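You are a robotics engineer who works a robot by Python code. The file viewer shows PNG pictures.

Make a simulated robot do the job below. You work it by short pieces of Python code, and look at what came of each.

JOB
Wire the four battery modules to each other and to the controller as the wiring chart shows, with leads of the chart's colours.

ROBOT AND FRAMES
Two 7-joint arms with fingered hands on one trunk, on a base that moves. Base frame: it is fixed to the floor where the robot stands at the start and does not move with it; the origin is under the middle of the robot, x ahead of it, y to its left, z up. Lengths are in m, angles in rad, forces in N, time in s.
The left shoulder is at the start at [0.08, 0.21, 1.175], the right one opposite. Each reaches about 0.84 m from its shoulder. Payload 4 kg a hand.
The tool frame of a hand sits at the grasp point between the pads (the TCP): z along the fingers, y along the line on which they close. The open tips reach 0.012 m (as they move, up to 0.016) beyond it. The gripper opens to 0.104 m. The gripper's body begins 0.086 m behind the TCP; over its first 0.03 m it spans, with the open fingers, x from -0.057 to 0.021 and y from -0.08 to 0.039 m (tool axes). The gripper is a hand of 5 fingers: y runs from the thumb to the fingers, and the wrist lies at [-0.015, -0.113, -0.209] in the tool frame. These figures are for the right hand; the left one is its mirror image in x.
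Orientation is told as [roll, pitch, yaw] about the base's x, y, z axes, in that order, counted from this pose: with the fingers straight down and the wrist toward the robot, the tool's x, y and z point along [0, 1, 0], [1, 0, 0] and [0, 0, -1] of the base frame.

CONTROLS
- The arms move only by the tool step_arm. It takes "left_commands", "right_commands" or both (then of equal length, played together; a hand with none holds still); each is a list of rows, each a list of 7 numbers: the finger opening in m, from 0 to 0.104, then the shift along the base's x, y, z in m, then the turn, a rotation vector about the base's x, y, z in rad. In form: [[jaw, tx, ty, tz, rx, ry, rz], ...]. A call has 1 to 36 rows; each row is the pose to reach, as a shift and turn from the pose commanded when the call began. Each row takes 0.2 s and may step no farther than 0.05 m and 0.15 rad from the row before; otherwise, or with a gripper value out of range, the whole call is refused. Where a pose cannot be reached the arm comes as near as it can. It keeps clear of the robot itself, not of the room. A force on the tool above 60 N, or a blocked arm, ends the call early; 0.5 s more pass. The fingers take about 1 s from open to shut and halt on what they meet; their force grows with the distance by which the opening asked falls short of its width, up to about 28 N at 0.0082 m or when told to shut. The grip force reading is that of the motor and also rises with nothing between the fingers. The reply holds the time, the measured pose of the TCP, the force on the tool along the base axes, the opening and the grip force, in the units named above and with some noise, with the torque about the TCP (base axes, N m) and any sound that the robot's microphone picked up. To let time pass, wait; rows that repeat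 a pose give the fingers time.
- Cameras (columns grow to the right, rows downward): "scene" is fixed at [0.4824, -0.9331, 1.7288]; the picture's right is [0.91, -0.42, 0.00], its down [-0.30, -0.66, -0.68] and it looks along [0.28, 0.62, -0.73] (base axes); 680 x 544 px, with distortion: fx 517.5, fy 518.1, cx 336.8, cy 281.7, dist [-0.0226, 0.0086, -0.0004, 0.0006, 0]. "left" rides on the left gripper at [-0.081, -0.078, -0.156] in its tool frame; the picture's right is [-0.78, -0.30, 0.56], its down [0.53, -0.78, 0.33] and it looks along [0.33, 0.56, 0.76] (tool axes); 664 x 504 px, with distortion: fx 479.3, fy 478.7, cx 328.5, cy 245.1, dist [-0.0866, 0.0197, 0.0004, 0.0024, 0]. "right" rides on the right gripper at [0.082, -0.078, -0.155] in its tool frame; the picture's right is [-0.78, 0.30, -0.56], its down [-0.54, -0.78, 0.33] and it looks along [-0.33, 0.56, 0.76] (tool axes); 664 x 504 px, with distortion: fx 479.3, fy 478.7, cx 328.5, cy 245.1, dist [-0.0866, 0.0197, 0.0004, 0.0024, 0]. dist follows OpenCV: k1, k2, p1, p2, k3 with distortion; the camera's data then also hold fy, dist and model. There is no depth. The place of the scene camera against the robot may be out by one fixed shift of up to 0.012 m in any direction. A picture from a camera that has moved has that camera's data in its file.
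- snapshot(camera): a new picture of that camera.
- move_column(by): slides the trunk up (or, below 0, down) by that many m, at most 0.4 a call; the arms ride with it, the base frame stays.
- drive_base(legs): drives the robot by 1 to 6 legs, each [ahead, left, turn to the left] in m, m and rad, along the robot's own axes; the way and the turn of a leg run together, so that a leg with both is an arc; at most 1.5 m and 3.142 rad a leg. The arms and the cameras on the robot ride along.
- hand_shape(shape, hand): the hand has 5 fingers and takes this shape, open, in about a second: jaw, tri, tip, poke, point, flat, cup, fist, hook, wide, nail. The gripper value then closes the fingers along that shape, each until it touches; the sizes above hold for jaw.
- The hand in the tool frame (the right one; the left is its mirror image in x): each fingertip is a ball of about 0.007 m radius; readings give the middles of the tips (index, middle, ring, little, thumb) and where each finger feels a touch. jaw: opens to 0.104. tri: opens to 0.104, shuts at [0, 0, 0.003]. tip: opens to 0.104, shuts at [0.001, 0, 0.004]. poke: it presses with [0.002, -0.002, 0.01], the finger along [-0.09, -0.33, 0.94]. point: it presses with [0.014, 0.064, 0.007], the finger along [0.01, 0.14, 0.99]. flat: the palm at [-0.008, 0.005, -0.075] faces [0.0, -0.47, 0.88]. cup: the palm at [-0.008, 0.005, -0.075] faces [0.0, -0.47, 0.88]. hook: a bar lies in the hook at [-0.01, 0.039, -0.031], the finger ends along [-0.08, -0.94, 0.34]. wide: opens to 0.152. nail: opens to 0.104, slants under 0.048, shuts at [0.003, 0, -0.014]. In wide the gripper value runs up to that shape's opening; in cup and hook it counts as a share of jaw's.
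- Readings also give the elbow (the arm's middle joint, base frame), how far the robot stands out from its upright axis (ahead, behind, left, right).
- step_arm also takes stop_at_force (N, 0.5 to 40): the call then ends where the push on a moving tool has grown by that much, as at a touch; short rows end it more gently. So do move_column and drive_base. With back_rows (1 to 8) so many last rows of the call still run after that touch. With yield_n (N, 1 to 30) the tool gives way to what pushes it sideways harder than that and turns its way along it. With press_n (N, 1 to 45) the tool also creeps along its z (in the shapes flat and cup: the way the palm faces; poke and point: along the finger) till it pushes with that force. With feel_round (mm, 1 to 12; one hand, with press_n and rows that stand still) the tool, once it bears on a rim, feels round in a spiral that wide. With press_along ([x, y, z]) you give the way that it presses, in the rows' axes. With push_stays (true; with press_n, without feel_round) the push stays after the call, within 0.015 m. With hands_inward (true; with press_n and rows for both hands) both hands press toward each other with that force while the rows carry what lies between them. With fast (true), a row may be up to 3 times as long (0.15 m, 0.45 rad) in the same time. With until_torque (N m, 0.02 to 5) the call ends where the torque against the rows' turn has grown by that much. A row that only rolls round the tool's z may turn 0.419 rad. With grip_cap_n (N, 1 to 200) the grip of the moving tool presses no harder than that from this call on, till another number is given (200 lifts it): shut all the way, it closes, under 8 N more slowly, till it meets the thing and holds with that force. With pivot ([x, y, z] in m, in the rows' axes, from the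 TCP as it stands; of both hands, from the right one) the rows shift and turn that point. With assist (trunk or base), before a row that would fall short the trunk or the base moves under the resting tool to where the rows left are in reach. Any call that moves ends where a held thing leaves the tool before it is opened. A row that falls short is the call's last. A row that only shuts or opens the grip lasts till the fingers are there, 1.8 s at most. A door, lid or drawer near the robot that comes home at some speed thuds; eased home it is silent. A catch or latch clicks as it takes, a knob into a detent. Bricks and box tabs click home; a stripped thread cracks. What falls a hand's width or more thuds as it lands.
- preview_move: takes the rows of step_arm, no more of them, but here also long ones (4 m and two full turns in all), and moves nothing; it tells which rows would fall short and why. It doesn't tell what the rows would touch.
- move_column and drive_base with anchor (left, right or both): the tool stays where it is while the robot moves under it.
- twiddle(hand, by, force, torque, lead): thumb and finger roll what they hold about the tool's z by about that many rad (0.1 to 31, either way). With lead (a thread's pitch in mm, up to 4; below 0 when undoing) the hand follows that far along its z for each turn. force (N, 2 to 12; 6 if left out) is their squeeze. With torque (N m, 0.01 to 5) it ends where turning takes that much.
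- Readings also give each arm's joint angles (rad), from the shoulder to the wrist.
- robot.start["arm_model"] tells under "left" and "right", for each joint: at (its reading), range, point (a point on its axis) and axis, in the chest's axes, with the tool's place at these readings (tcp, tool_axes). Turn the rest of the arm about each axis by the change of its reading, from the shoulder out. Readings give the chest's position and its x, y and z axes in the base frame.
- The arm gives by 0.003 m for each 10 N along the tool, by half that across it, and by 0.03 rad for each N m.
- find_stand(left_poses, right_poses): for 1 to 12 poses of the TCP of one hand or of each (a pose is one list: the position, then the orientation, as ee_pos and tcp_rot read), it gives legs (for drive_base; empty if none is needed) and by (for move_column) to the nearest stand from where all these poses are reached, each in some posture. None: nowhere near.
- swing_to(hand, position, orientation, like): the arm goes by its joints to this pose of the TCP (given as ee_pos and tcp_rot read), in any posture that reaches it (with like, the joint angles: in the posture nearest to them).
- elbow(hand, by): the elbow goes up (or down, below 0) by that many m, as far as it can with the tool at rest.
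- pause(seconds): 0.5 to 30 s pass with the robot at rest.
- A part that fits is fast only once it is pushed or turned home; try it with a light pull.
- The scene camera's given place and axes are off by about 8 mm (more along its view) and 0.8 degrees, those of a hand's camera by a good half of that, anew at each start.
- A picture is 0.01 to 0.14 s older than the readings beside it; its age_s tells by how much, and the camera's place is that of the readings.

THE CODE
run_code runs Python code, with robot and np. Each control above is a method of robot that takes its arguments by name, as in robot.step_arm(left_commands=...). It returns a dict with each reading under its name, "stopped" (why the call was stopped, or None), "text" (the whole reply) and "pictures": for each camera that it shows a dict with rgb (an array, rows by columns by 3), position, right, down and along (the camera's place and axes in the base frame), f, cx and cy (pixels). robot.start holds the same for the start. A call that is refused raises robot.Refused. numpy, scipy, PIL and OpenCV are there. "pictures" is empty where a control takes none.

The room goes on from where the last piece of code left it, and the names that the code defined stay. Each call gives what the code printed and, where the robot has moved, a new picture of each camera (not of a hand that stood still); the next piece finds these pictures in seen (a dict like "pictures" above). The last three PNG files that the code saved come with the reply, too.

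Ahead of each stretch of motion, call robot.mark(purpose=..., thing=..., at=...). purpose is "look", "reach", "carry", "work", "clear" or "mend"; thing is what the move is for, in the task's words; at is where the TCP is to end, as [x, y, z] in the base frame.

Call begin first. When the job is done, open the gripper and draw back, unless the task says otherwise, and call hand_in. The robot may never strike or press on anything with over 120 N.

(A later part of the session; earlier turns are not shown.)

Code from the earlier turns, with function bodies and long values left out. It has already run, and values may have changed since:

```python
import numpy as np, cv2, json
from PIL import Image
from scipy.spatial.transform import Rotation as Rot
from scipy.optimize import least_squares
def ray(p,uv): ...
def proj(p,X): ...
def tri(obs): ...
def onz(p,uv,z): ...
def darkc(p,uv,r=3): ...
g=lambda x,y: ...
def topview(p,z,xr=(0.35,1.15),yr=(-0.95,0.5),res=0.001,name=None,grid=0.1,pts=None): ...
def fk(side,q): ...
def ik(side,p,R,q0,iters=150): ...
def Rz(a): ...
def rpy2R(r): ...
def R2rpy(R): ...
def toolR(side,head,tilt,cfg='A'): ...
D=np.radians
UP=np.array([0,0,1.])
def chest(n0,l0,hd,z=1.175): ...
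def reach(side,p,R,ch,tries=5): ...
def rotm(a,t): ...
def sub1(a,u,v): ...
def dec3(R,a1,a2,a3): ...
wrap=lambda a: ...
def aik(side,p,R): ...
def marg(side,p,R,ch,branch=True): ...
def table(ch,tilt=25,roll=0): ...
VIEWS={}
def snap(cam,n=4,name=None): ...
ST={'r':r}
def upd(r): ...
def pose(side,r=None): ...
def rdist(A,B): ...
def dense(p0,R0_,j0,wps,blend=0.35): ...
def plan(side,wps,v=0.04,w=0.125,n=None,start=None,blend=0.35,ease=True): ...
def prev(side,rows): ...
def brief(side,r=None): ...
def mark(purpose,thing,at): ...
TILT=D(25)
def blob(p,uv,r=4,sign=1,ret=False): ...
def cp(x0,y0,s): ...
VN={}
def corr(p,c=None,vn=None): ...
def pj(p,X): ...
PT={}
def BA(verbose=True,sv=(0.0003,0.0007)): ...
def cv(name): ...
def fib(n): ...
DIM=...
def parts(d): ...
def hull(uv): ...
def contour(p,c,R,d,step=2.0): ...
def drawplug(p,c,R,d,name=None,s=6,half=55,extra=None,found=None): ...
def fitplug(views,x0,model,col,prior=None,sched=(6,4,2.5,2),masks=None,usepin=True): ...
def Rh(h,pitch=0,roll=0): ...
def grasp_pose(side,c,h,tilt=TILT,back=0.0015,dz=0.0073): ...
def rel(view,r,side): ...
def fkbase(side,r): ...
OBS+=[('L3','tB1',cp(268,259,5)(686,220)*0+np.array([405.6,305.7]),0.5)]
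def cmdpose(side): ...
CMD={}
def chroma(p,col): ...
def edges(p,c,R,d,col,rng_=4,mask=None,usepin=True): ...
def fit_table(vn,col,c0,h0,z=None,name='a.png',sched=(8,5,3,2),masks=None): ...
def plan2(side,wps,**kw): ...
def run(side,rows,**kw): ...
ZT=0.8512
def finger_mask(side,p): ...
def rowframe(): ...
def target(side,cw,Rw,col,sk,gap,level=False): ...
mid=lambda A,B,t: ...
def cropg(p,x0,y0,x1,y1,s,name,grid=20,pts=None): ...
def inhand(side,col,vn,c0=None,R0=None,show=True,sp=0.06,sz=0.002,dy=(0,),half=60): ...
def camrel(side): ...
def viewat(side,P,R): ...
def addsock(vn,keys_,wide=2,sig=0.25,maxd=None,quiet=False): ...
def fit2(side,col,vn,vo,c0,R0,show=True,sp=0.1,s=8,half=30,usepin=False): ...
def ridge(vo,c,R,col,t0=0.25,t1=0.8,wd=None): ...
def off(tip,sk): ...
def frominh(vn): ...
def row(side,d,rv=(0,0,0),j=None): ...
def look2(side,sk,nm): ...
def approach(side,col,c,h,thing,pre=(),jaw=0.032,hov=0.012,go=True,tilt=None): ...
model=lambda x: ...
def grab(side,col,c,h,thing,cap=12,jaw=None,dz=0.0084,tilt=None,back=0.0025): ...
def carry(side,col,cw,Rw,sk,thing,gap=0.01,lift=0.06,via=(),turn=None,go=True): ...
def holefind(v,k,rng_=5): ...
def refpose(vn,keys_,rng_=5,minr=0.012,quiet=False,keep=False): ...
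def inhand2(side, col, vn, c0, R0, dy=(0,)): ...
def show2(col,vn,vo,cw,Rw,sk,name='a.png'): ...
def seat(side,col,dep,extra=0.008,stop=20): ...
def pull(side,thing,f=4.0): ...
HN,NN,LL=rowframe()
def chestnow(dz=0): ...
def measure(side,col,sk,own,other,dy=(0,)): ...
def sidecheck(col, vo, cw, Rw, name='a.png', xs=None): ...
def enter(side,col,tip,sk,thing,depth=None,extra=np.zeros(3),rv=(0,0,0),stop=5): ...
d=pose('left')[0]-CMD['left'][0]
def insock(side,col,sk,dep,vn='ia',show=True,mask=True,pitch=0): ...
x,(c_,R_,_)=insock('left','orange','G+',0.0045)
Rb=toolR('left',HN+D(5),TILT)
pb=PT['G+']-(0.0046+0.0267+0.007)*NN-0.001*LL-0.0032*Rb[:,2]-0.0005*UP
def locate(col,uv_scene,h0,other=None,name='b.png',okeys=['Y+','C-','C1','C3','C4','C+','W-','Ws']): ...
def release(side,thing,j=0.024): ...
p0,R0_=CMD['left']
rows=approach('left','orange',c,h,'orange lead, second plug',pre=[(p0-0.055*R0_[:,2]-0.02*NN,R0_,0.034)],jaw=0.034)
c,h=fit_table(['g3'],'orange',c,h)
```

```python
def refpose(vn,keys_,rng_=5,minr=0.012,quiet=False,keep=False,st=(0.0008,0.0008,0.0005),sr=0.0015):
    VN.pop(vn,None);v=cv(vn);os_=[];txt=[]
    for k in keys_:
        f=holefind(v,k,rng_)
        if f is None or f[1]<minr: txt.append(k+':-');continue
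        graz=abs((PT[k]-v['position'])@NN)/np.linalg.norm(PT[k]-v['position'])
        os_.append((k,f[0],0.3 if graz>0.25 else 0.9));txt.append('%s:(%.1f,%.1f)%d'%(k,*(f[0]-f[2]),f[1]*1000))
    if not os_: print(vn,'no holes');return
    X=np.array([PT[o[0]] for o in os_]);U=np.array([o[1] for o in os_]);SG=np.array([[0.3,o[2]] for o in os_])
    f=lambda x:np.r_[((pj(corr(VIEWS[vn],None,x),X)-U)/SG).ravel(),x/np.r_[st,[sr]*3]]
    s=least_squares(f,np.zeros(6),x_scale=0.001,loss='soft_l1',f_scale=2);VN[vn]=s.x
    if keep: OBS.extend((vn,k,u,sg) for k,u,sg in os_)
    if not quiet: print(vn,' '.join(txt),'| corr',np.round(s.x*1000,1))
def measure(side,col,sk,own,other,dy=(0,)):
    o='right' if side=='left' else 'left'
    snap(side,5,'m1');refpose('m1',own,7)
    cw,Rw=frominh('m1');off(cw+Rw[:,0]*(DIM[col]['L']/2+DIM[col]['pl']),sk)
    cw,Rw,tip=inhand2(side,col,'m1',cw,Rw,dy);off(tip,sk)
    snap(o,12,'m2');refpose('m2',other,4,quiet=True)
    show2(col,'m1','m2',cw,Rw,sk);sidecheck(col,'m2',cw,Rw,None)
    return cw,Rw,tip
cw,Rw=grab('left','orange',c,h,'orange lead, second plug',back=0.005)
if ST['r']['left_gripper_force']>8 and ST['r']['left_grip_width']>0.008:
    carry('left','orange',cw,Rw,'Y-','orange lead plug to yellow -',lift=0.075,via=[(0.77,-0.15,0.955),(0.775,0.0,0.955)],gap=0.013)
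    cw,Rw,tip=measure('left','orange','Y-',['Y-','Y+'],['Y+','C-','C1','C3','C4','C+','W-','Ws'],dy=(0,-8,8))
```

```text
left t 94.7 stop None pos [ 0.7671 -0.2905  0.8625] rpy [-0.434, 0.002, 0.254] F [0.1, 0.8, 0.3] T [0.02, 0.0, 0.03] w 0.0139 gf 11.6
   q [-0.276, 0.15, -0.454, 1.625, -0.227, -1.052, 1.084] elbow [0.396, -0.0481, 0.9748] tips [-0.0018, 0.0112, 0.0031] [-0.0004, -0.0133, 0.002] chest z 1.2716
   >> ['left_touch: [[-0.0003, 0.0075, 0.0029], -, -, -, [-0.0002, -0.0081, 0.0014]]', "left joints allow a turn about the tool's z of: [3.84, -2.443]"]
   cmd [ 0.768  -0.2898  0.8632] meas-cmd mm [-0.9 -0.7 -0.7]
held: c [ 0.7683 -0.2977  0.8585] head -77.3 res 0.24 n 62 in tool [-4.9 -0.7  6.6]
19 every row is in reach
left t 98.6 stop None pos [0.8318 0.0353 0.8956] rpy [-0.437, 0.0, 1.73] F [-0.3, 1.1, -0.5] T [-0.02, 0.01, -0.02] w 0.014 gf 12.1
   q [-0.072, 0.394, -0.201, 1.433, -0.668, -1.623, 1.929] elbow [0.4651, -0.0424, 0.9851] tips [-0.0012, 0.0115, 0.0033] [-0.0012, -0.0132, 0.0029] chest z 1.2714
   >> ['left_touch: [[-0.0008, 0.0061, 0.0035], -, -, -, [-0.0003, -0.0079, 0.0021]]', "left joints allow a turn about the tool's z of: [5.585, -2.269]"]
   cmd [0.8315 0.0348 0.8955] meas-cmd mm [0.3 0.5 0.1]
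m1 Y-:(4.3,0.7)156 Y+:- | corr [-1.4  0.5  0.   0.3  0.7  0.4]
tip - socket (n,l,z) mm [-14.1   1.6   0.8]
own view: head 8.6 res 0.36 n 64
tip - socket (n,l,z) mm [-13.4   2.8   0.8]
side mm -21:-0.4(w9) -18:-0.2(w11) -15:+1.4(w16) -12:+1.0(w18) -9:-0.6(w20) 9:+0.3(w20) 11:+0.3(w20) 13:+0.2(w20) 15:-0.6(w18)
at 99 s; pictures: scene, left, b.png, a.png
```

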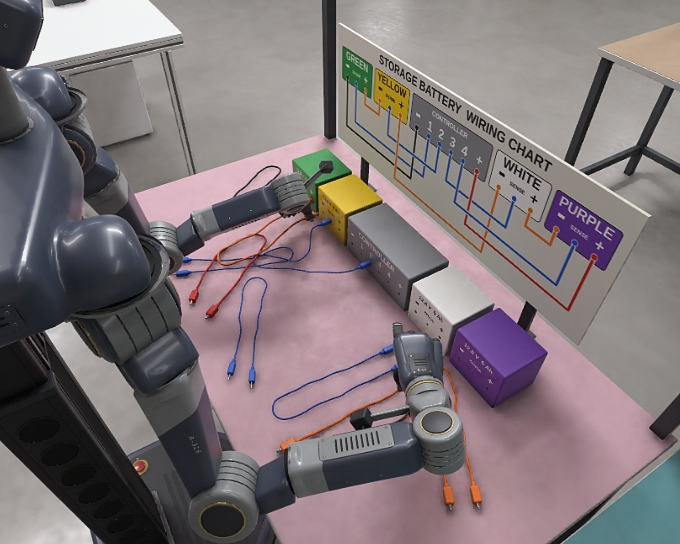

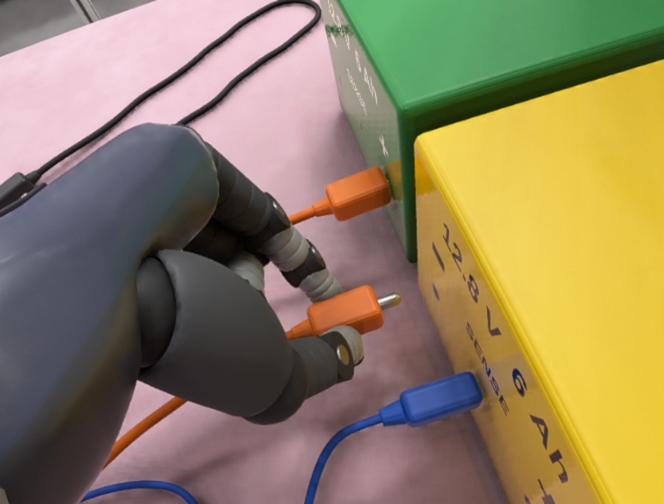

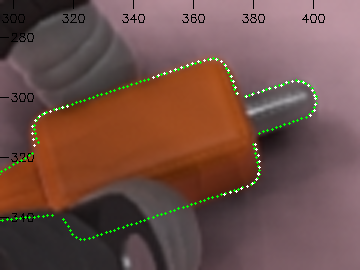

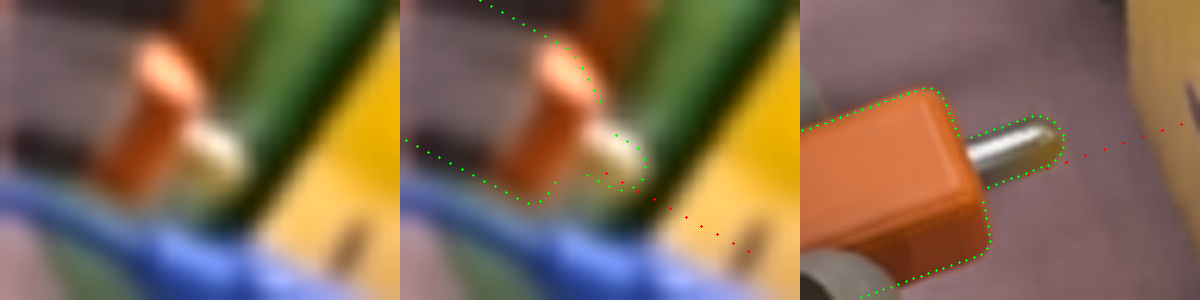

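```python
def enter(side,col,tip,sk,thing,depth=None,extra=np.zeros(3),rv=(0,0,0),stop=5.5,ff=0.3):
    depth=depth or (0.009 if col=='blue' else 0.0084);sg=-1 if side=='left' else 1
    P0=pose(side)[0];dR=Rot.from_rotvec(rv).as_matrix();piv=(tip-P0)-dR@(tip-P0)
    d=PT[sk]-tip+extra;gap=d@NN;lat=d-gap*NN+piv
    ss=[gap*0.3,max(gap-0.0045,gap*0.5),gap-0.002]+list(np.arange(gap,gap+depth+0.0004,0.0014))
    rows=[row(side,lat+NN*s+sg*ff*LL*np.clip(s-gap-0.003,0,0.004),rv) for s in ss]
    mark('work',thing,CMD[side][0]+lat+NN*(gap+DIM[col]['pl']))
    r=run(side,rows,stop_at_force=stop);dep=(pose(side)[0]-P0-piv)@NN-gap
    print('== depth mm %.1f'%(dep*1000));return dep
dep=enter('left','orange',tip,'Y-','orange plug into yellow -')
x,_=insock('left','orange','Y-',dep)
```

```text
left t 101.3 stop stopped in row 10 (left hand): the force on the tool changed by as much as was asked; the commanded pose now lies on the row's line, as far along as the tool got pos [0.85   0.0333 0.8935] rpy [-0.437, -0.002, 1.73] F [-1.9, 1.8, -0.2] T [0.02, 0.0, 0.0] w 0.0135 gf 11.8
   q [-0.082, 0.452, -0.195, 1.351, -0.661, -1.607, 1.946] elbow [0.4811, -0.0449, 0.9934] tips [-0.0012, 0.0115, 0.0033] [-0.0012, -0.0132, 0.0029] chest z 1.2714
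   >> ['left_touch: [[-0.0008, 0.0071, 0.003], -, -, -, [0.0005, -0.0083, 0.0015]]', "left joints allow a turn about the tool's z of: [5.411, -1.92]", "stopped in row 10 (left hand): the force on the tool changed by as much as was asked; the commanded pose now lies on the row's line, as far along as the tool got"]
   cmd [0.8494 0.0326 0.8953] meas-cmd mm [ 0.6  0.7 -1.8]
== depth mm 4.4
in socket: depth 2.4 yaw 4.4 lateral -0.5 res 0.25 n 37
at 101 s; pictures: scene, left, a.png
```

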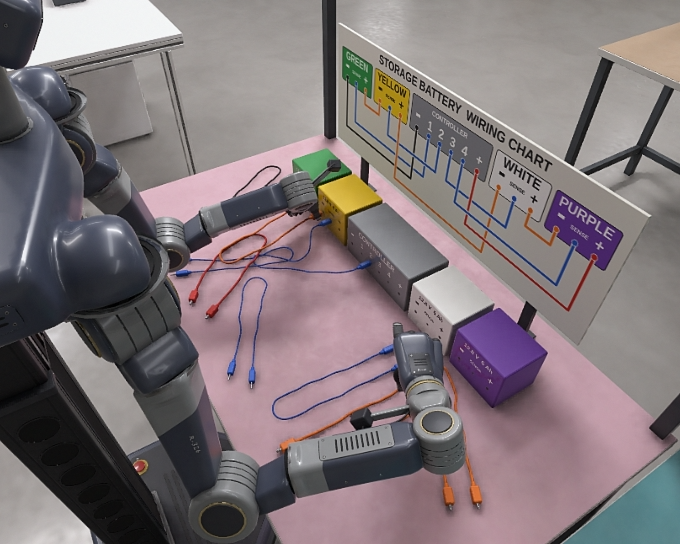

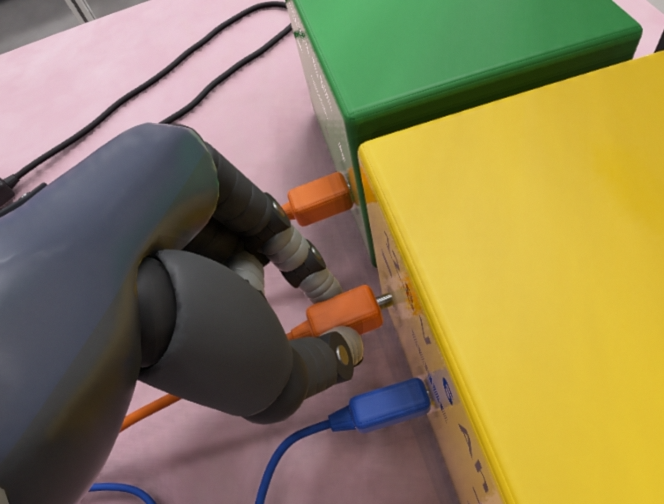

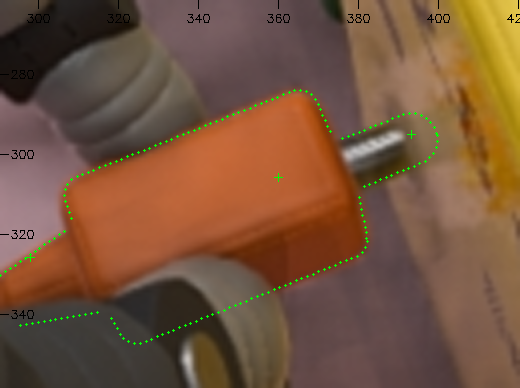

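```python
rows=[row('left',np.zeros(3))]+[row('left',(NN-0.3*LL)*s) for s in np.arange(0.0012,0.0061,0.0012)]
r=run('left',rows,grip_cap_n=19)
x,_=insock('left','orange','Y-',0.005)
```

```text
left t 102.7 stop None pos [0.853  0.0327 0.895 ] rpy [-0.436, -0.001, 1.734] F [-10.0, 1.4, 0.6] T [0.01, 0.01, 0.1] w 0.012 gf 19.2
   q [-0.086, 0.469, -0.195, 1.326, -0.66, -1.611, 1.953] elbow [0.4839, -0.0446, 0.9937] tips [-0.0011, 0.0123, 0.0045] [0.0, -0.0114, 0.0018] chest z 1.2713
   >> ['left_touch: [[-0.0014, 0.0082, 0.0038], -, -, -, [0.0002, -0.0067, 0.0013]]', "left joints allow a turn about the tool's z of: [5.236, -1.745]"]
   cmd [0.8556 0.0315 0.8953] meas-cmd mm [-2.6  1.2 -0.3]
in socket: depth 5.2 yaw 3.0 lateral -1.2 res 0.23 n 38
at 103 s; pictures: scene, a.png
```

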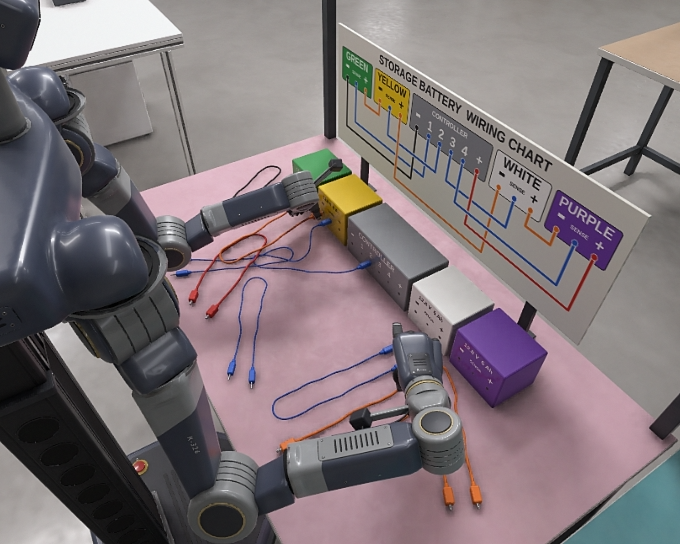

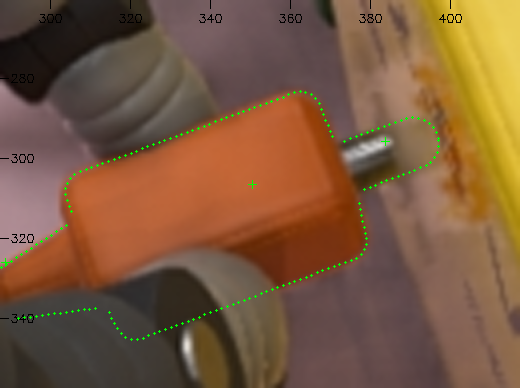

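```python
rows=[row('left',(NN-0.2*LL)*s) for s in np.arange(0.0005,0.0081,0.0015)]
r=run('left',rows,grip_cap_n=26,stop_at_force=10)
def pull(side,thing,f=4.0):
    r=ST['r'];F=-np.array(r[side+'_ft_force'])@NN;s=0.00062*F+0.0006*f;dl=LL*((pose(side)[0]-CMD[side][0])@LL)*0.7
    mark('work','light pull on '+thing,CMD[side][0]-s*NN)
    r=run(side,[row(side,(dl-NN*s)*a) for a in (0.4,0.8,1,1,1)]);print('== pull N %.1f'%(np.array(r[side+'_ft_force'])@NN))
if 'snap' in r['text']: pull('left','orange plug in yellow -')
x,_=insock('left','orange','Y-',0.008)
```

```text
left t 104.2 stop None pos [0.8578 0.0329 0.8955] rpy [-0.432, -0.003, 1.739] F [-14.4, 3.3, 2.4] T [0.01, 0.04, 0.11] w 0.0106 gf 26.3
   q [-0.089, 0.494, -0.192, 1.293, -0.656, -1.609, 1.958] elbow [0.4905, -0.0422, 0.9986] tips [-0.0009, 0.0131, 0.0042] [0.0001, -0.0102, 0.0013] chest z 1.271
   >> ['left_touch: [[-0.0006, 0.0086, 0.0041], -, -, -, [0.0003, -0.0063, 0.002]]', "left joints allow a turn about the tool's z of: [5.236, -1.571]", 'heard: snap']
   cmd [0.8637 0.0309 0.8953] meas-cmd mm [-5.9  2.   0.2]
left t 105.2 stop None pos [0.854  0.0322 0.8945] rpy [-0.438, -0.003, 1.729] F [3.3, 3.1, -1.4] T [0.03, 0.05, 0.05] w 0.011 gf 25.8
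   q [-0.086, 0.464, -0.194, 1.339, -0.661, -1.606, 1.951] elbow [0.4844, -0.0418, 0.9945] tips [-0.0012, 0.0118, 0.0041] [-0.002, -0.0104, 0.0025] chest z 1.2706
   >> ['left_touch: [[-0.0025, 0.008, 0.004], -, -, -, [-0.0018, -0.0054, 0.0019]]', "left joints allow a turn about the tool's z of: [5.411, -1.92]"]
   cmd [0.8525 0.0314 0.8953] meas-cmd mm [ 1.5  0.8 -0.8]
== pull N 3.6
in socket: depth 8.5 yaw 3.9 lateral -0.9 res 0.37 n 34
at 105 s; pictures: scene, a.png
```

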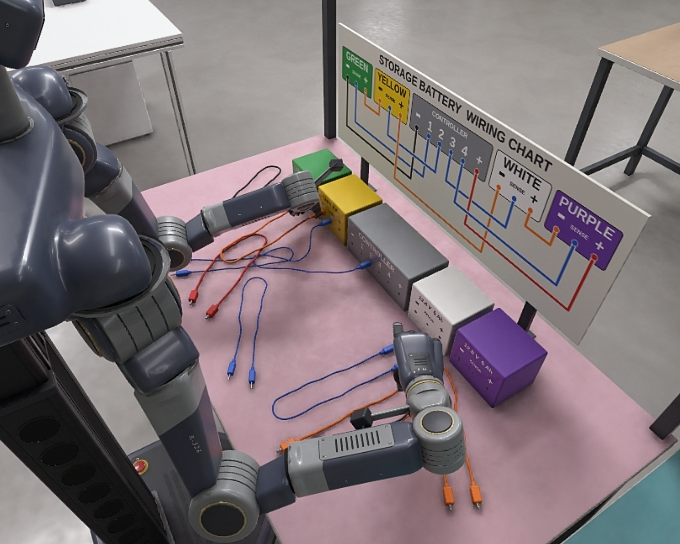

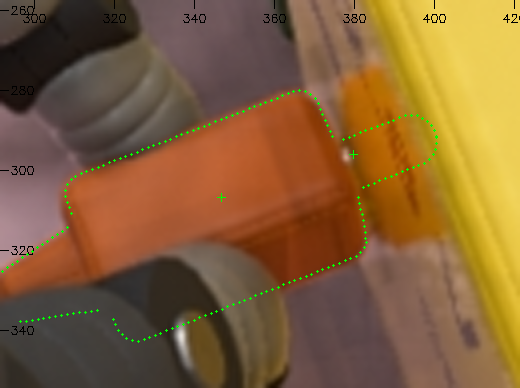

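```python
cK2=onz(cv('S0'),(228,218),0.858)[:2];cK1=onz(cv('S0'),(214,213),0.858)[:2]
c,h=fit_table(['S0'],'black',cK2,D(-145),name=None,sched=(3,2,2));cK1,hK1=fit_table(['S0'],'black',cK1,D(-145),name=None,sched=(3,2,2))
release('left','orange plug in yellow -',0.025)
p0,R0_=CMD['left']
pg,Rg=grasp_pose('left',c,h);a=h-HN
rows=approach('left','black',c,h,'black lead plug',pre=[(p0-0.055*R0_[:,2]-0.03*NN,Rz(a*0.05)@R0_,0.034),(np.array([0.72,0.12,0.98]),Rz(a*0.6)@R0_,0.04)],jaw=0.038,hov=0.016)
snap('left',4,'g3');refpose('g3',['G-','Gs','Y+','C-','C1'],5)
c,h=fit_table(['g3'],'black',c,h,sched=(12,8,5,3,2))
```

```text
plug [0.6537 0.1522] head -140.9 res 0.07 n 10
plug [0.6258 0.1889] head -139.6 res 0.07 n 10
left t 106.3 stop None pos [0.8449 0.029  0.9163] rpy [-0.437, -0.003, 1.727] F [-1.0, 0.4, -0.2] T [0.0, 0.05, -0.01] w 0.024 gf 0.1
   q [-0.091, 0.463, -0.194, 1.41, -0.663, -1.665, 1.908] elbow [0.4844, -0.0418, 0.9945] tips [-0.0006, 0.0204, 0.0043] [-0.0011, -0.0195, 0.0029] chest z 1.2718
   >> ["left joints allow a turn about the tool's z of: [5.411, -2.094]"]
   cmd [0.8457 0.0306 0.9164] meas-cmd mm [-0.8 -1.6 -0.1]
26 every row is in reach
left t 112.3 stop None pos [0.6569 0.155  0.8786] rpy [-0.446, 0.006, -0.892] F [0.6, 0.0, -0.6] T [-0.01, 0.01, -0.02] w 0.0383 gf 0.2
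   q [1.126, 0.747, -0.738, 0.986, 1.18, -1.906, -1.25] elbow [0.4196, 0.1349, 1.0406] tips [0.0004, 0.0264, 0.0043] [-0.0005, -0.027, 0.0028] chest z 1.2696
   >> ["left joints allow a turn about the tool's z of: [0.698, -2.269]"]
   cmd [0.6562 0.1542 0.8781] meas-cmd mm [0.7 0.8 0.5]
g3 no holes
plug [0.6546 0.1512] head -141.9 res 0.23 n 108
at 112 s; pictures: scene, left, a.png
```

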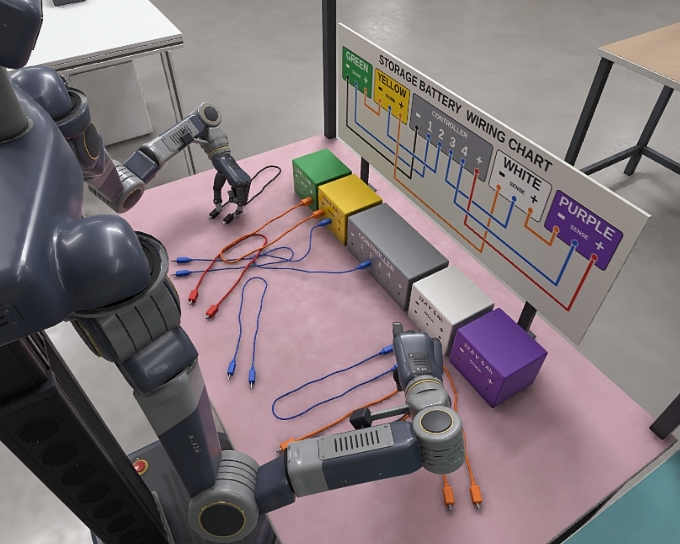

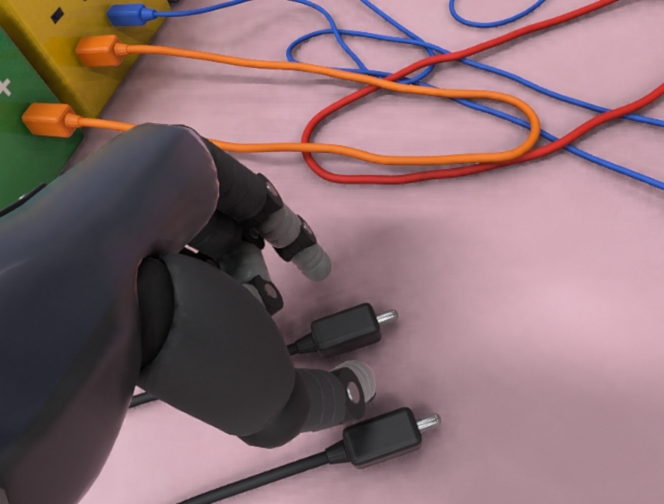

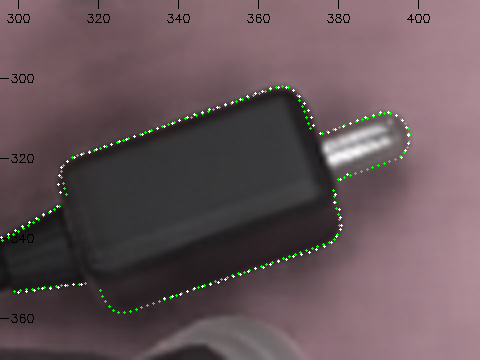

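```python
cK1,hK1=fit_table(['g3'],'black',cK1,hK1,name=None,sched=(12,8,5,3,2))
cw,Rw=grab('left','black',c,h,'black lead plug',back=0.005)
if ST['r']['left_gripper_force']>8 and ST['r']['left_grip_width']>0.008:
    carry('left','black',cw,Rw,'G-','black lead plug to green -',lift=0.065,via=[(0.72,0.14,0.945)],gap=0.013)
    cw,Rw,tip=measure('left','black','G-',['G-','Gs'],['Y+','C-','C1','C3','C4','C+','W-','Ws'],dy=(0,-8,8))
```

```text
plug [0.6261 0.1876] head -141.9 res 0.50 n 138
left t 115.1 stop None pos [0.661  0.1563 0.8649] rpy [-0.435, 0.005, -0.908] F [0.0, -0.7, 0.2] T [-0.01, 0.03, 0.0] w 0.0129 gf 12.0
   q [1.105, 0.75, -0.744, 0.929, 1.171, -1.873, -1.302] elbow [0.4228, 0.1384, 1.0406] tips [-0.0006, 0.0117, 0.0039] [-0.0002, -0.0125, 0.0025] chest z 1.2696
   >> ['left_touch: [[-0.0012, 0.0065, 0.0031], -, -, -, [0.0, -0.0081, 0.0029]]', "left joints allow a turn about the tool's z of: [0.698, -2.443]"]
   cmd [0.6598 0.1553 0.8632] meas-cmd mm [1.2 1.  1.7]
held: c [0.6545 0.1503 0.8585] head -144.0 res 0.25 n 62 in tool [-5.3  0.8  9.5]
27 every row is in reach
left t 120.9 stop None pos [0.8164 0.1722 0.8952] rpy [-0.436, -0.002, 1.719] F [0.1, -0.4, 0.3] T [-0.01, 0.0, 0.02] w 0.0129 gf 12.2
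   q [0.675, 0.452, -0.737, 1.457, -0.393, -1.47, 1.796] elbow [0.4412, 0.0429, 0.9972] tips [-0.0006, 0.0117, 0.0039] [-0.0002, -0.0125, 0.0025] chest z 1.2702
   >> ['left_touch: [[-0.0011, 0.0082, 0.0028], -, -, -, [-0.0001, -0.0074, 0.0027]]', "left joints allow a turn about the tool's z of: [4.712, -1.92]"]
   cmd [0.8155 0.1716 0.8955] meas-cmd mm [ 0.9  0.6 -0.3]
m1 G-:(0.6,0.3)24 Gs:(1.4,0.5)55 | corr [-0.3  0.3 -0.2  0.1  0.2 -0.6]
tip - socket (n,l,z) mm [-10.1  -1.4  -0.9]
own view: head 5.7 res 0.27 n 75
tip - socket (n,l,z) mm [-9.9 -1.9 -0.9]
side mm -21:-1.1(w5) -18:-1.4(w5) -15:-1.9(w6) -12:-5.5(w4) -9:+1.7(w22) 9:-0.5(w16) 11:-0.8(w15) 13:-1.2(w14) 15:-1.2(w6)
at 121 s; pictures: scene, left, b.png, a.png
```

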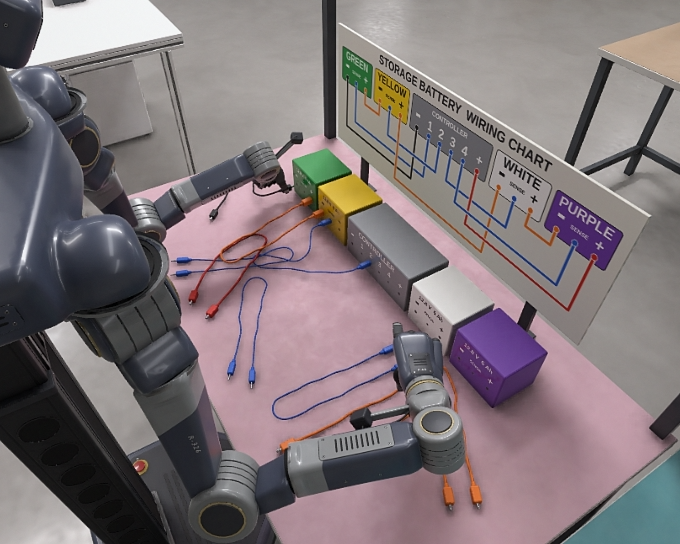

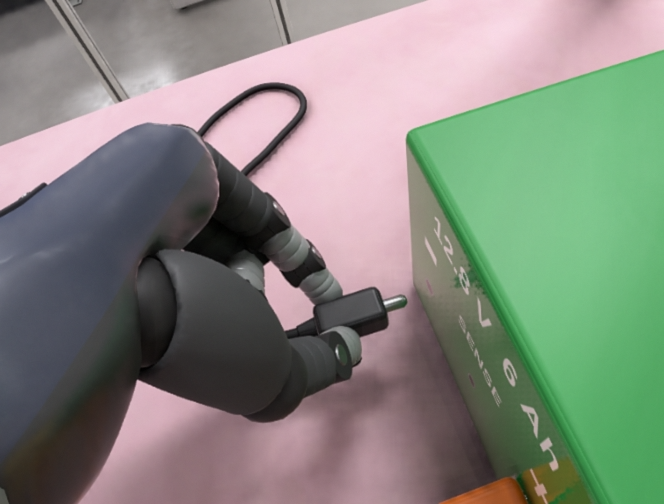

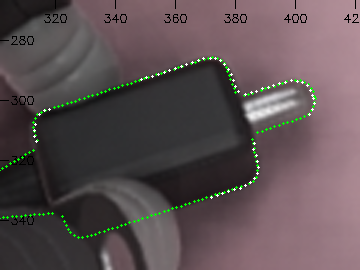

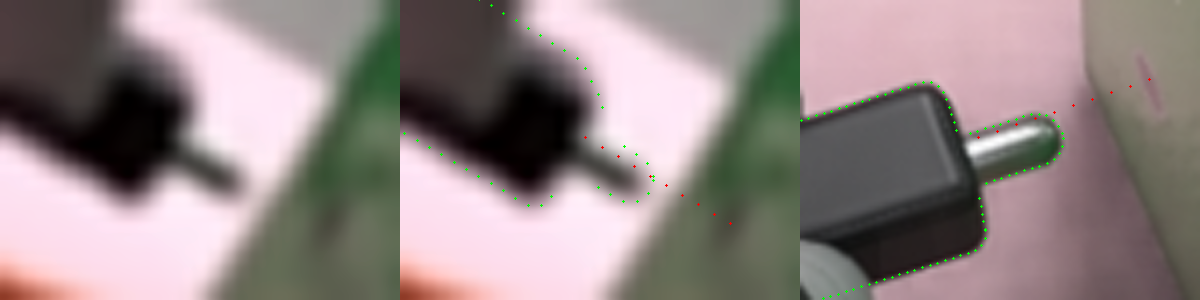

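```python
def insert_power(side,col,tip,Rw,sk,thing,pre=2.0):
    sg=-1 if side=='left' else 1
    rv=(0,0,float(wrap(HN-sg*D(pre)-np.arctan2(Rw[1,0],Rw[0,0]))))
    if abs(rv[2])<D(1.2): rv=(0,0,0)
    dep=enter(side,col,tip,sk,thing,depth=0.0056,rv=rv,stop=6,ff=0.2)
    x,_=insock(side,col,sk,max(dep,0.002))
    if dep<0.0022 or abs(x[1]-HN)>D(8): print('== not entered straight');return False
    r=run(side,[row(side,np.zeros(3))]+[row(side,(NN+sg*0.28*LL)*s) for s in np.arange(0.0013,0.0053,0.0013)],grip_cap_n=19)
    if 'snap' not in r['text']:
        x,_=insock(side,col,sk,0.005)
        if x[0]<0.003 or abs(x[1]-HN)>D(7): print('== cocked');return False
        r=run(side,[row(side,(NN+sg*0.2*LL)*s) for s in np.arange(0.0005,0.0096,0.0015)],grip_cap_n=26,stop_at_force=11)
    ok='snap' in r['text']
    if ok: pull(side,thing)
    x,_=insock(side,col,sk,0.008);return ok
def tipat(sk,n,l,z): return PT[sk]+(n*NN+l*LL+z*UP)/1000
print(insert_power('left','black',tipat('G-',-9.9,-1.4,-0.9),Rw,'G-','black plug in green -'))
```

```text
left t 122.9 stop None pos [0.8299 0.1718 0.8969] rpy [-0.438, 0.001, 1.778] F [-3.5, -0.1, -0.4] T [0.05, 0.0, 0.05] w 0.0129 gf 12.1
   q [0.607, 0.515, -0.716, 1.377, -0.384, -1.508, 1.878] elbow [0.4617, 0.0469, 1.0008] tips [-0.0006, 0.0117, 0.0039] [0.0013, -0.0133, 0.0022] chest z 1.2713
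   >> ['left_touch: [[-0.0012, 0.008, 0.003], -, -, -, [-0.0001, -0.0068, 0.0022]]', "left joints allow a turn about the tool's z of: [1.92, -1.745]"]
   cmd [0.831  0.1726 0.8964] meas-cmd mm [-1.1 -0.8  0.5]
== depth mm 3.5
in socket: depth 1.0 yaw 2.1 lateral -1.4 res 0.31 n 45
left t 124.2 stop None pos [0.8321 0.1718 0.8969] rpy [-0.434, 0.002, 1.783] F [-8.8, 0.5, 0.5] T [0.05, 0.03, 0.04] w 0.0111 gf 18.7
   q [0.592, 0.531, -0.71, 1.354, -0.379, -1.511, 1.885] elbow [0.4649, 0.047, 1.0069] tips [-0.0006, 0.0117, 0.0039] [0.0006, -0.0118, 0.0016] chest z 1.2699
   >> ['left_touch: [[-0.0004, 0.0071, 0.0041], -, -, -, [0.0015, -0.0068, 0.0022]]', "left joints allow a turn about the tool's z of: [1.92, -1.745]"]
   cmd [0.8363 0.1717 0.8964] meas-cmd mm [-4.2  0.1  0.5]
in socket: depth 4.5 yaw 2.4 lateral -0.9 res 0.28 n 44
left t 126.0 stop None pos [0.8385 0.1719 0.8968] rpy [-0.432, 0.001, 1.788] F [-14.3, 2.4, 1.7] T [0.03, 0.04, 0.03] w 0.0107 gf 26.1
   q [0.569, 0.557, -0.702, 1.318, -0.37, -1.513, 1.899] elbow [0.4734, 0.0515, 1.0072] tips [-0.0018, 0.0126, 0.0036] [0.0019, -0.0105, 0.0024] chest z 1.2715
   >> ['left_touch: [[-0.0004, 0.0099, 0.0036], -, -, -, [0.001, -0.006, 0.0022]]', "left joints allow a turn about the tool's z of: [1.92, -1.745]", 'heard: snap']
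   cmd [0.846  0.171  0.8964] meas-cmd mm [-7.5  0.9  0.4]
left t 127.1 stop None pos [0.8367 0.1704 0.8961] rpy [-0.44, -0.002, 1.777] F [-0.8, 2.6, -0.3] T [0.05, 0.0, -0.02] w 0.0106 gf 26.5
   q [0.586, 0.529, -0.705, 1.356, -0.384, -1.506, 1.887] elbow [0.4653, 0.0472, 1.0028] tips [-0.001, 0.0118, 0.0033] [-0.0011, -0.0108, 0.0027] chest z 1.2709
   >> ['left_touch: [[-0.001, 0.009, 0.0037], -, -, -, [-0.0007, -0.0065, 0.0026]]', "left joints allow a turn about the tool's z of: [1.92, -1.745]"]
   cmd [0.8349 0.1709 0.8964] meas-cmd mm [ 1.8 -0.5 -0.3]
== pull N -0.5
in socket: depth 8.7 yaw 3.3 lateral -1.8 res 0.30 n 40
True
at 127 s; pictures: scene, left, a.png
```

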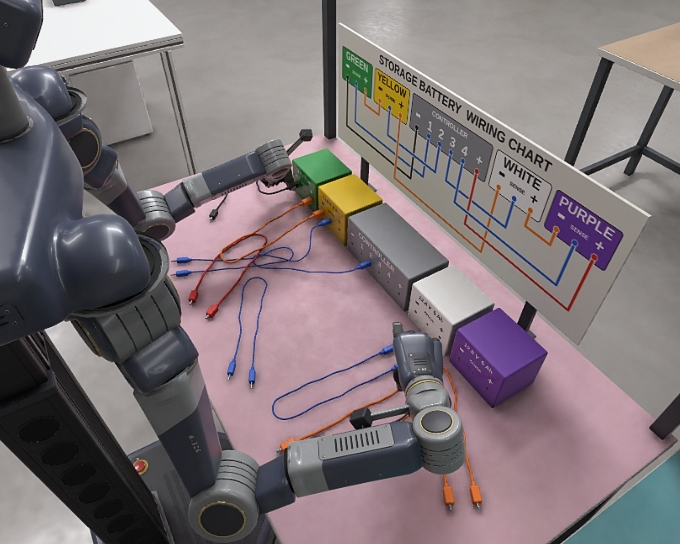

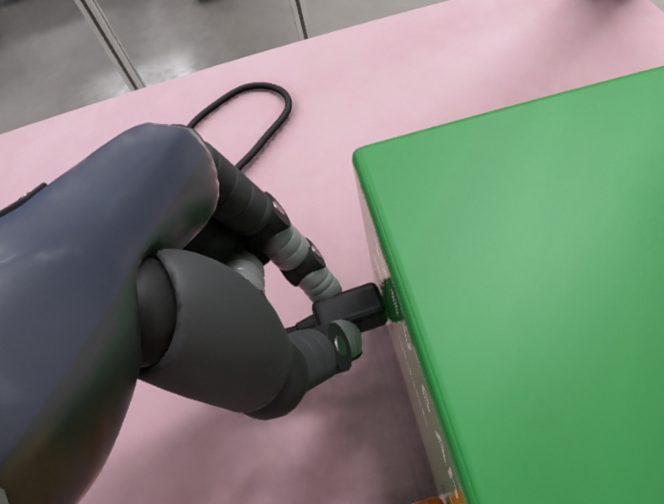

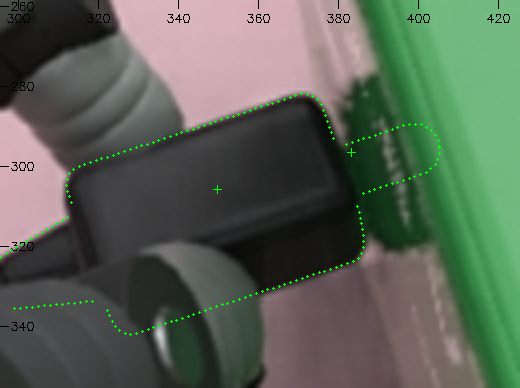

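```python
r=run('left',[row('left',-NN*0.0027)]*3);print('pull',np.array(r['left_ft_force'])@NN)
x,_=insock('left','black','G-',0.0085,show=False)
def pull(side,thing,f=4.0):
    r=ST['r'];F=-np.array(r[side+'_ft_force'])@NN;s=0.00068*F+0.0007*f;dl=LL*((pose(side)[0]-CMD[side][0])@LL)*0.7
    mark('work','light pull on '+thing,CMD[side][0]-s*NN)
    r=run(side,[row(side,(dl-NN*s)*a) for a in (0.4,0.8,1,1,1)]);print('== pull N %.1f'%(np.array(r[side+'_ft_force'])@NN))
c,h=locate('black',(213.5,214),D(-135),None)
if x[0]>0.0075:
    release('left','black plug in green -',0.025)
    p0,R0_=CMD['left'];a=h-HN
    rows=approach('left','black',c,h,'black lead, second plug',pre=[(p0-0.055*R0_[:,2]-0.03*NN,Rz(a*0.1)@R0_,0.034),(np.array([0.70,0.18,0.975]),Rz(a*0.65)@R0_,0.04)],jaw=0.038,hov=0.016)
    snap('left',4,'g3');VN.pop('g3',None)
    c,h=fit_table(['g3'],'black',c,h,sched=(12,8,5,3,2))
```

```text
left t 127.9 stop None pos [0.8344 0.1706 0.8955] rpy [-0.443, 0.001, 1.774] F [3.5, 2.3, -0.2] T [0.01, 0.03, -0.04] w 0.0106 gf 25.9
   q [0.592, 0.52, -0.707, 1.368, -0.387, -1.503, 1.881] elbow [0.4617, 0.0469, 1.0012] tips [-0.001, 0.0118, 0.0033] [-0.0026, -0.0114, 0.0024] chest z 1.2718
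   >> ['left_touch: [[-0.0013, 0.0093, 0.0035], -, -, -, [-0.0022, -0.0061, 0.0022]]', "left joints allow a turn about the tool's z of: [1.92, -1.745]"]
   cmd [0.8322 0.1706 0.8964] meas-cmd mm [ 2.2  0.  -0.9]
pull 3.7517813556506074
in socket: depth 9.0 yaw 4.4 lateral -1.9 res 0.40 n 42
located [0.6226 0.1855] head -126.2 res 0.09 n [10]
left t 129.1 stop None pos [0.8266 0.1696 0.9158] rpy [-0.439, 0.001, 1.778] F [0.5, 0.1, 0.2] T [-0.01, 0.02, 0.03] w 0.0274 gf 0.2
   q [0.618, 0.529, -0.724, 1.44, -0.368, -1.571, 1.848] elbow [0.4627, 0.0492, 1.0028] tips [0.0001, 0.0205, 0.0045] [-0.0015, -0.0213, 0.0031] chest z 1.2706
   >> ["left joints allow a turn about the tool's z of: [4.887, -1.745]"]
   cmd [0.8261 0.1689 0.9175] meas-cmd mm [ 0.5  0.7 -1.7]
24 every row is in reach
left t 134.2 stop None pos [0.6247 0.1867 0.8758] rpy [-0.444, 0.004, -0.638] F [-0.6, 0.1, 0.3] T [0.0, -0.02, 0.0] w 0.0375 gf 0.1
   q [1.346, 0.703, -0.789, 1.066, 1.211, -1.843, -1.152] elbow [0.3738, 0.1329, 1.0345] tips [-0.0004, 0.0261, 0.0045] [0.0002, -0.0271, 0.0029] chest z 1.2711
   >> ["left joints allow a turn about the tool's z of: [0.873, -2.269]"]
   cmd [0.6245 0.1881 0.8781] meas-cmd mm [ 0.2 -1.4 -2.3]
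plug [0.6233 0.1855] head -128.2 res 0.22 n 113
at 134 s; pictures: scene, left, b.png, a.png
```

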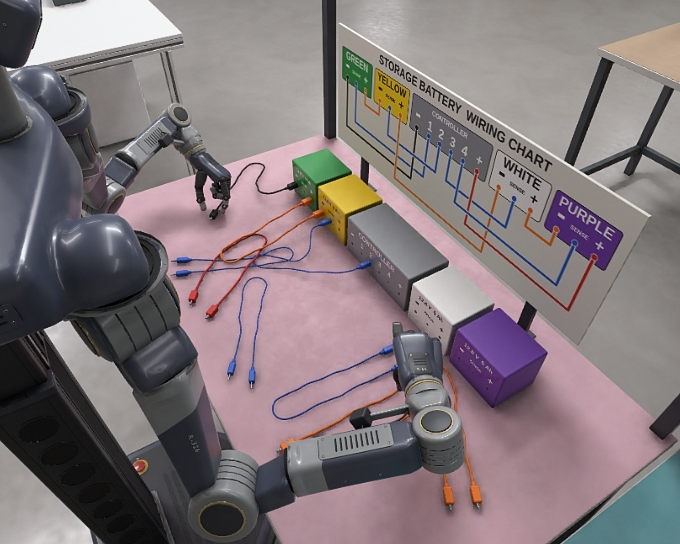

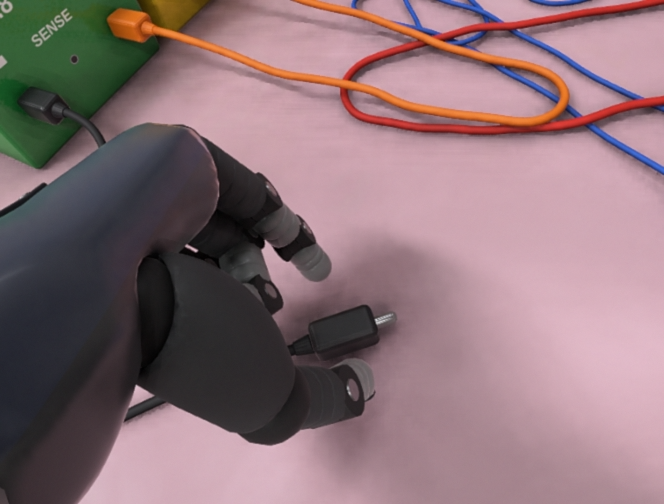

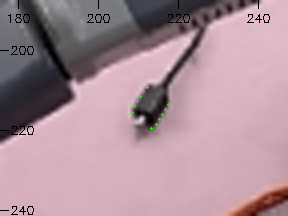

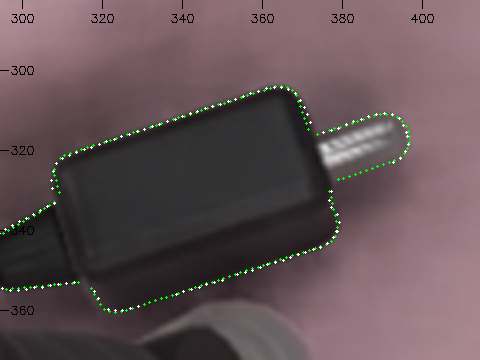

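```python
cw,Rw=grab('left','black',c,h,'black lead, second plug',back=0.005)
if ST['r']['left_gripper_force']>8 and ST['r']['left_grip_width']>0.008:
    carry('left','black',cw,Rw,'C-','black lead plug to controller -',lift=0.075,via=[(0.66,0.03,0.955),(0.74,-0.115,0.95)],gap=0.013)
    cw,Rw,tip=measure('left','black','C-',['Y+','C-','C1'],['C1','C3','C4','C+','W-','Ws'],dy=(0,-8,8))
```

```text
left t 136.5 stop None pos [0.6268 0.1915 0.8624] rpy [-0.446, 0.005, -0.669] F [-0.2, 0.8, -0.1] T [-0.04, 0.01, 0.03] w 0.017 gf 12.2
   q [1.312, 0.721, -0.794, 0.986, 1.208, -1.822, -1.216] elbow [0.3808, 0.1373, 1.0369] tips [-0.0001, 0.0135, 0.0026] [-0.0002, -0.012, 0.0024] chest z 1.2711
   >> ['left_touch: [[-0.0013, 0.0083, 0.0026], -, -, -, [-0.0013, -0.0072, 0.002]]', "left joints allow a turn about the tool's z of: [0.698, -2.269]"]
   cmd [0.6274 0.1908 0.8632] meas-cmd mm [-0.6  0.7 -0.8]
held: c [0.6242 0.1839 0.8585] head -130.7 res 0.28 n 68 in tool [-5.2  2.7  6.7]
25 every row is in reach
left t 143.6 stop None pos [ 0.8494 -0.1077  0.894 ] rpy [-0.44, 0.0, 1.727] F [-0.2, -0.3, 0.5] T [-0.02, -0.02, -0.02] w 0.0162 gf 12.4
   q [-0.152, 0.649, -0.681, 1.175, -0.368, -1.873, 2.379] elbow [0.5371, -0.0472, 1.0242] tips [-0.001, 0.0123, 0.0033] [-0.0002, -0.012, 0.0024] chest z 1.2708
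   >> ['left_touch: [[-0.0017, 0.0084, 0.002], -, -, -, [-0.0009, -0.0073, 0.002]]', "left joints allow a turn about the tool's z of: [2.793, -1.047]"]
   cmd [ 0.8494 -0.1081  0.8955] meas-cmd mm [-0.   0.4 -1.5]
m1 Y+:(0.1,1.9)150 C-:(-0.9,0.2)65 C1:(-0.6,2.1)92 | corr [ 0.3  0.3  0.2  0.5 -0.2  0.8]
tip - socket (n,l,z) mm [-10.9  -1.   -1.9]
own view: head 6.8 res 0.34 n 71
tip - socket (n,l,z) mm [-10.4  -0.8  -1.9]
side mm -21:-0.2(w5) -18:-0.8(w5) -15:-1.2(w7) -12:-0.8(w13) -9:-6.4(w4) 9:+10.2(w5) 11:-1.7(w12) 13:-0.9(w13) 15:-0.4(w12)
at 144 s; pictures: scene, left, b.png, a.png
```

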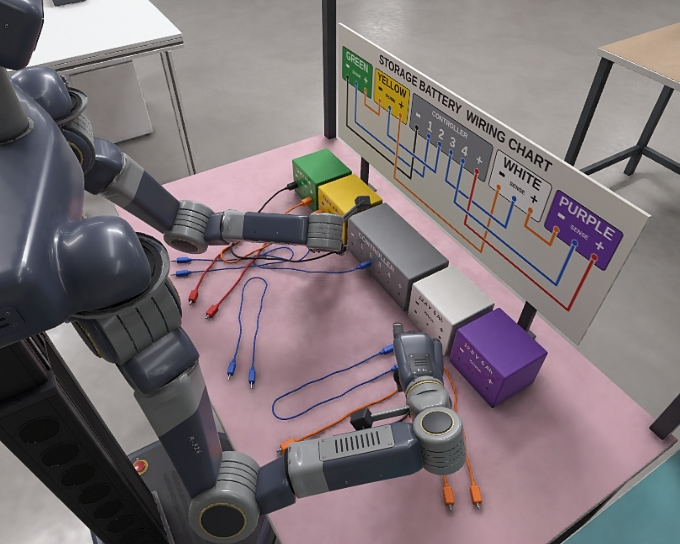

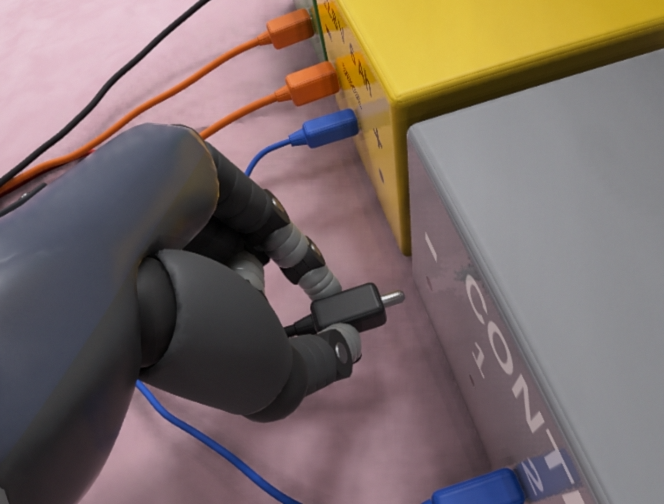

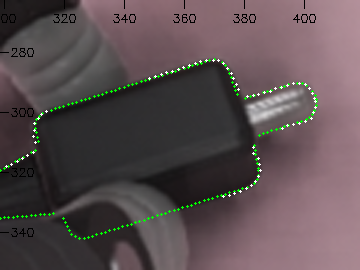

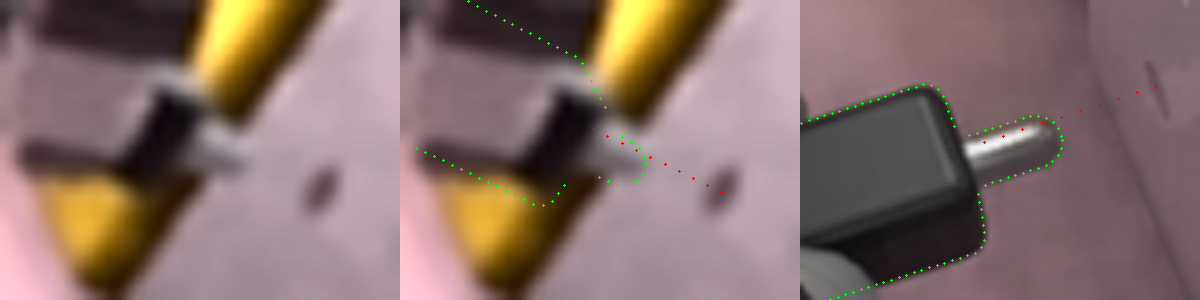

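```python
print(insert_power('left','black',tipat('C-',-10.4,-0.8,-1.7),Rw,'C-','black plug in controller -'))
```

```text
left t 145.4 stop None pos [ 0.8635 -0.1057  0.8966] rpy [-0.438, -0.002, 1.768] F [-3.0, 0.1, -1.5] T [0.01, 0.02, 0.05] w 0.0156 gf 12.1
   q [-0.183, 0.709, -0.651, 1.08, -0.347, -1.868, 2.403] elbow [0.5513, -0.0524, 1.0307] tips [-0.001, 0.0123, 0.0033] [-0.0002, -0.012, 0.0024] chest z 1.271
   >> ['left_touch: [[-0.0007, 0.008, 0.0036], -, -, -, [-0.0005, -0.0069, 0.0021]]', "left joints allow a turn about the tool's z of: [2.967, -0.873]"]
   cmd [ 0.8655 -0.1071  0.8972] meas-cmd mm [-2.   1.4 -0.6]
== depth mm 3.8
in socket: depth 2.1 yaw -0.6 lateral 0.8 res 0.35 n 42
left t 146.6 stop None pos [ 0.8669 -0.1079  0.8977] rpy [-0.435, -0.006, 1.772] F [-8.8, 0.2, 0.6] T [0.01, 0.05, 0.06] w 0.0141 gf 18.5
   q [-0.195, 0.724, -0.646, 1.052, -0.342, -1.862, 2.409] elbow [0.5566, -0.0587, 1.0327] tips [-0.0008, 0.0131, 0.0023] [-0.0004, -0.0113, 0.0024] chest z 1.2701
   >> ['left_touch: [[-0.001, 0.0089, 0.003], -, -, -, [0.0002, -0.0059, 0.0022]]', "left joints allow a turn about the tool's z of: [2.967, -0.873]"]
   cmd [ 0.8708 -0.1079  0.8972] meas-cmd mm [-3.9  0.   0.5]
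in socket: depth 4.4 yaw 0.8 lateral -0.1 res 0.25 n 41
left t 148.3 stop None pos [ 0.8733 -0.1065  0.8947] rpy [-0.432, -0.007, 1.777] F [-16.6, 3.9, 0.0] T [0.04, 0.04, 0.1] w 0.0132 gf 26.5
   q [-0.209, 0.752, -0.634, 0.998, -0.33, -1.843, 2.41] elbow [0.5631, -0.0586, 1.0404] tips [-0.0008, 0.0131, 0.0023] [0.0008, -0.0101, 0.0017] chest z 1.271
   >> ['left_touch: [[-0.0004, 0.0094, 0.0028], -, -, -, [0.0018, -0.0052, 0.0014]]', "left joints allow a turn about the tool's z of: [2.793, -0.873]", 'heard: snap']
   cmd [ 0.8804 -0.1087  0.8972] meas-cmd mm [-7.1  2.2 -2.5]
left t 149.3 stop None pos [ 0.8698 -0.1071  0.8959] rpy [-0.441, -0.002, 1.767] F [3.8, 2.3, -3.3] T [0.02, -0.01, -0.05] w 0.0128 gf 26.1
   q [-0.194, 0.717, -0.642, 1.061, -0.349, -1.855, 2.407] elbow [0.5529, -0.0548, 1.0361] tips [-0.002, 0.0135, 0.0036] [-0.0024, -0.0095, 0.0024] chest z 1.2695
   >> ['left_touch: [[-0.0023, 0.0087, 0.0033], -, -, -, [-0.0023, -0.0054, 0.0012]]', "left joints allow a turn about the tool's z of: [2.967, -0.873]"]
   cmd [ 0.8666 -0.1082  0.8972] meas-cmd mm [ 3.2  1.1 -1.3]
== pull N 4.0
in socket: depth 9.2 yaw 2.4 lateral -0.0 res 0.29 n 42
True
at 149 s; pictures: scene, left, a.png
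```

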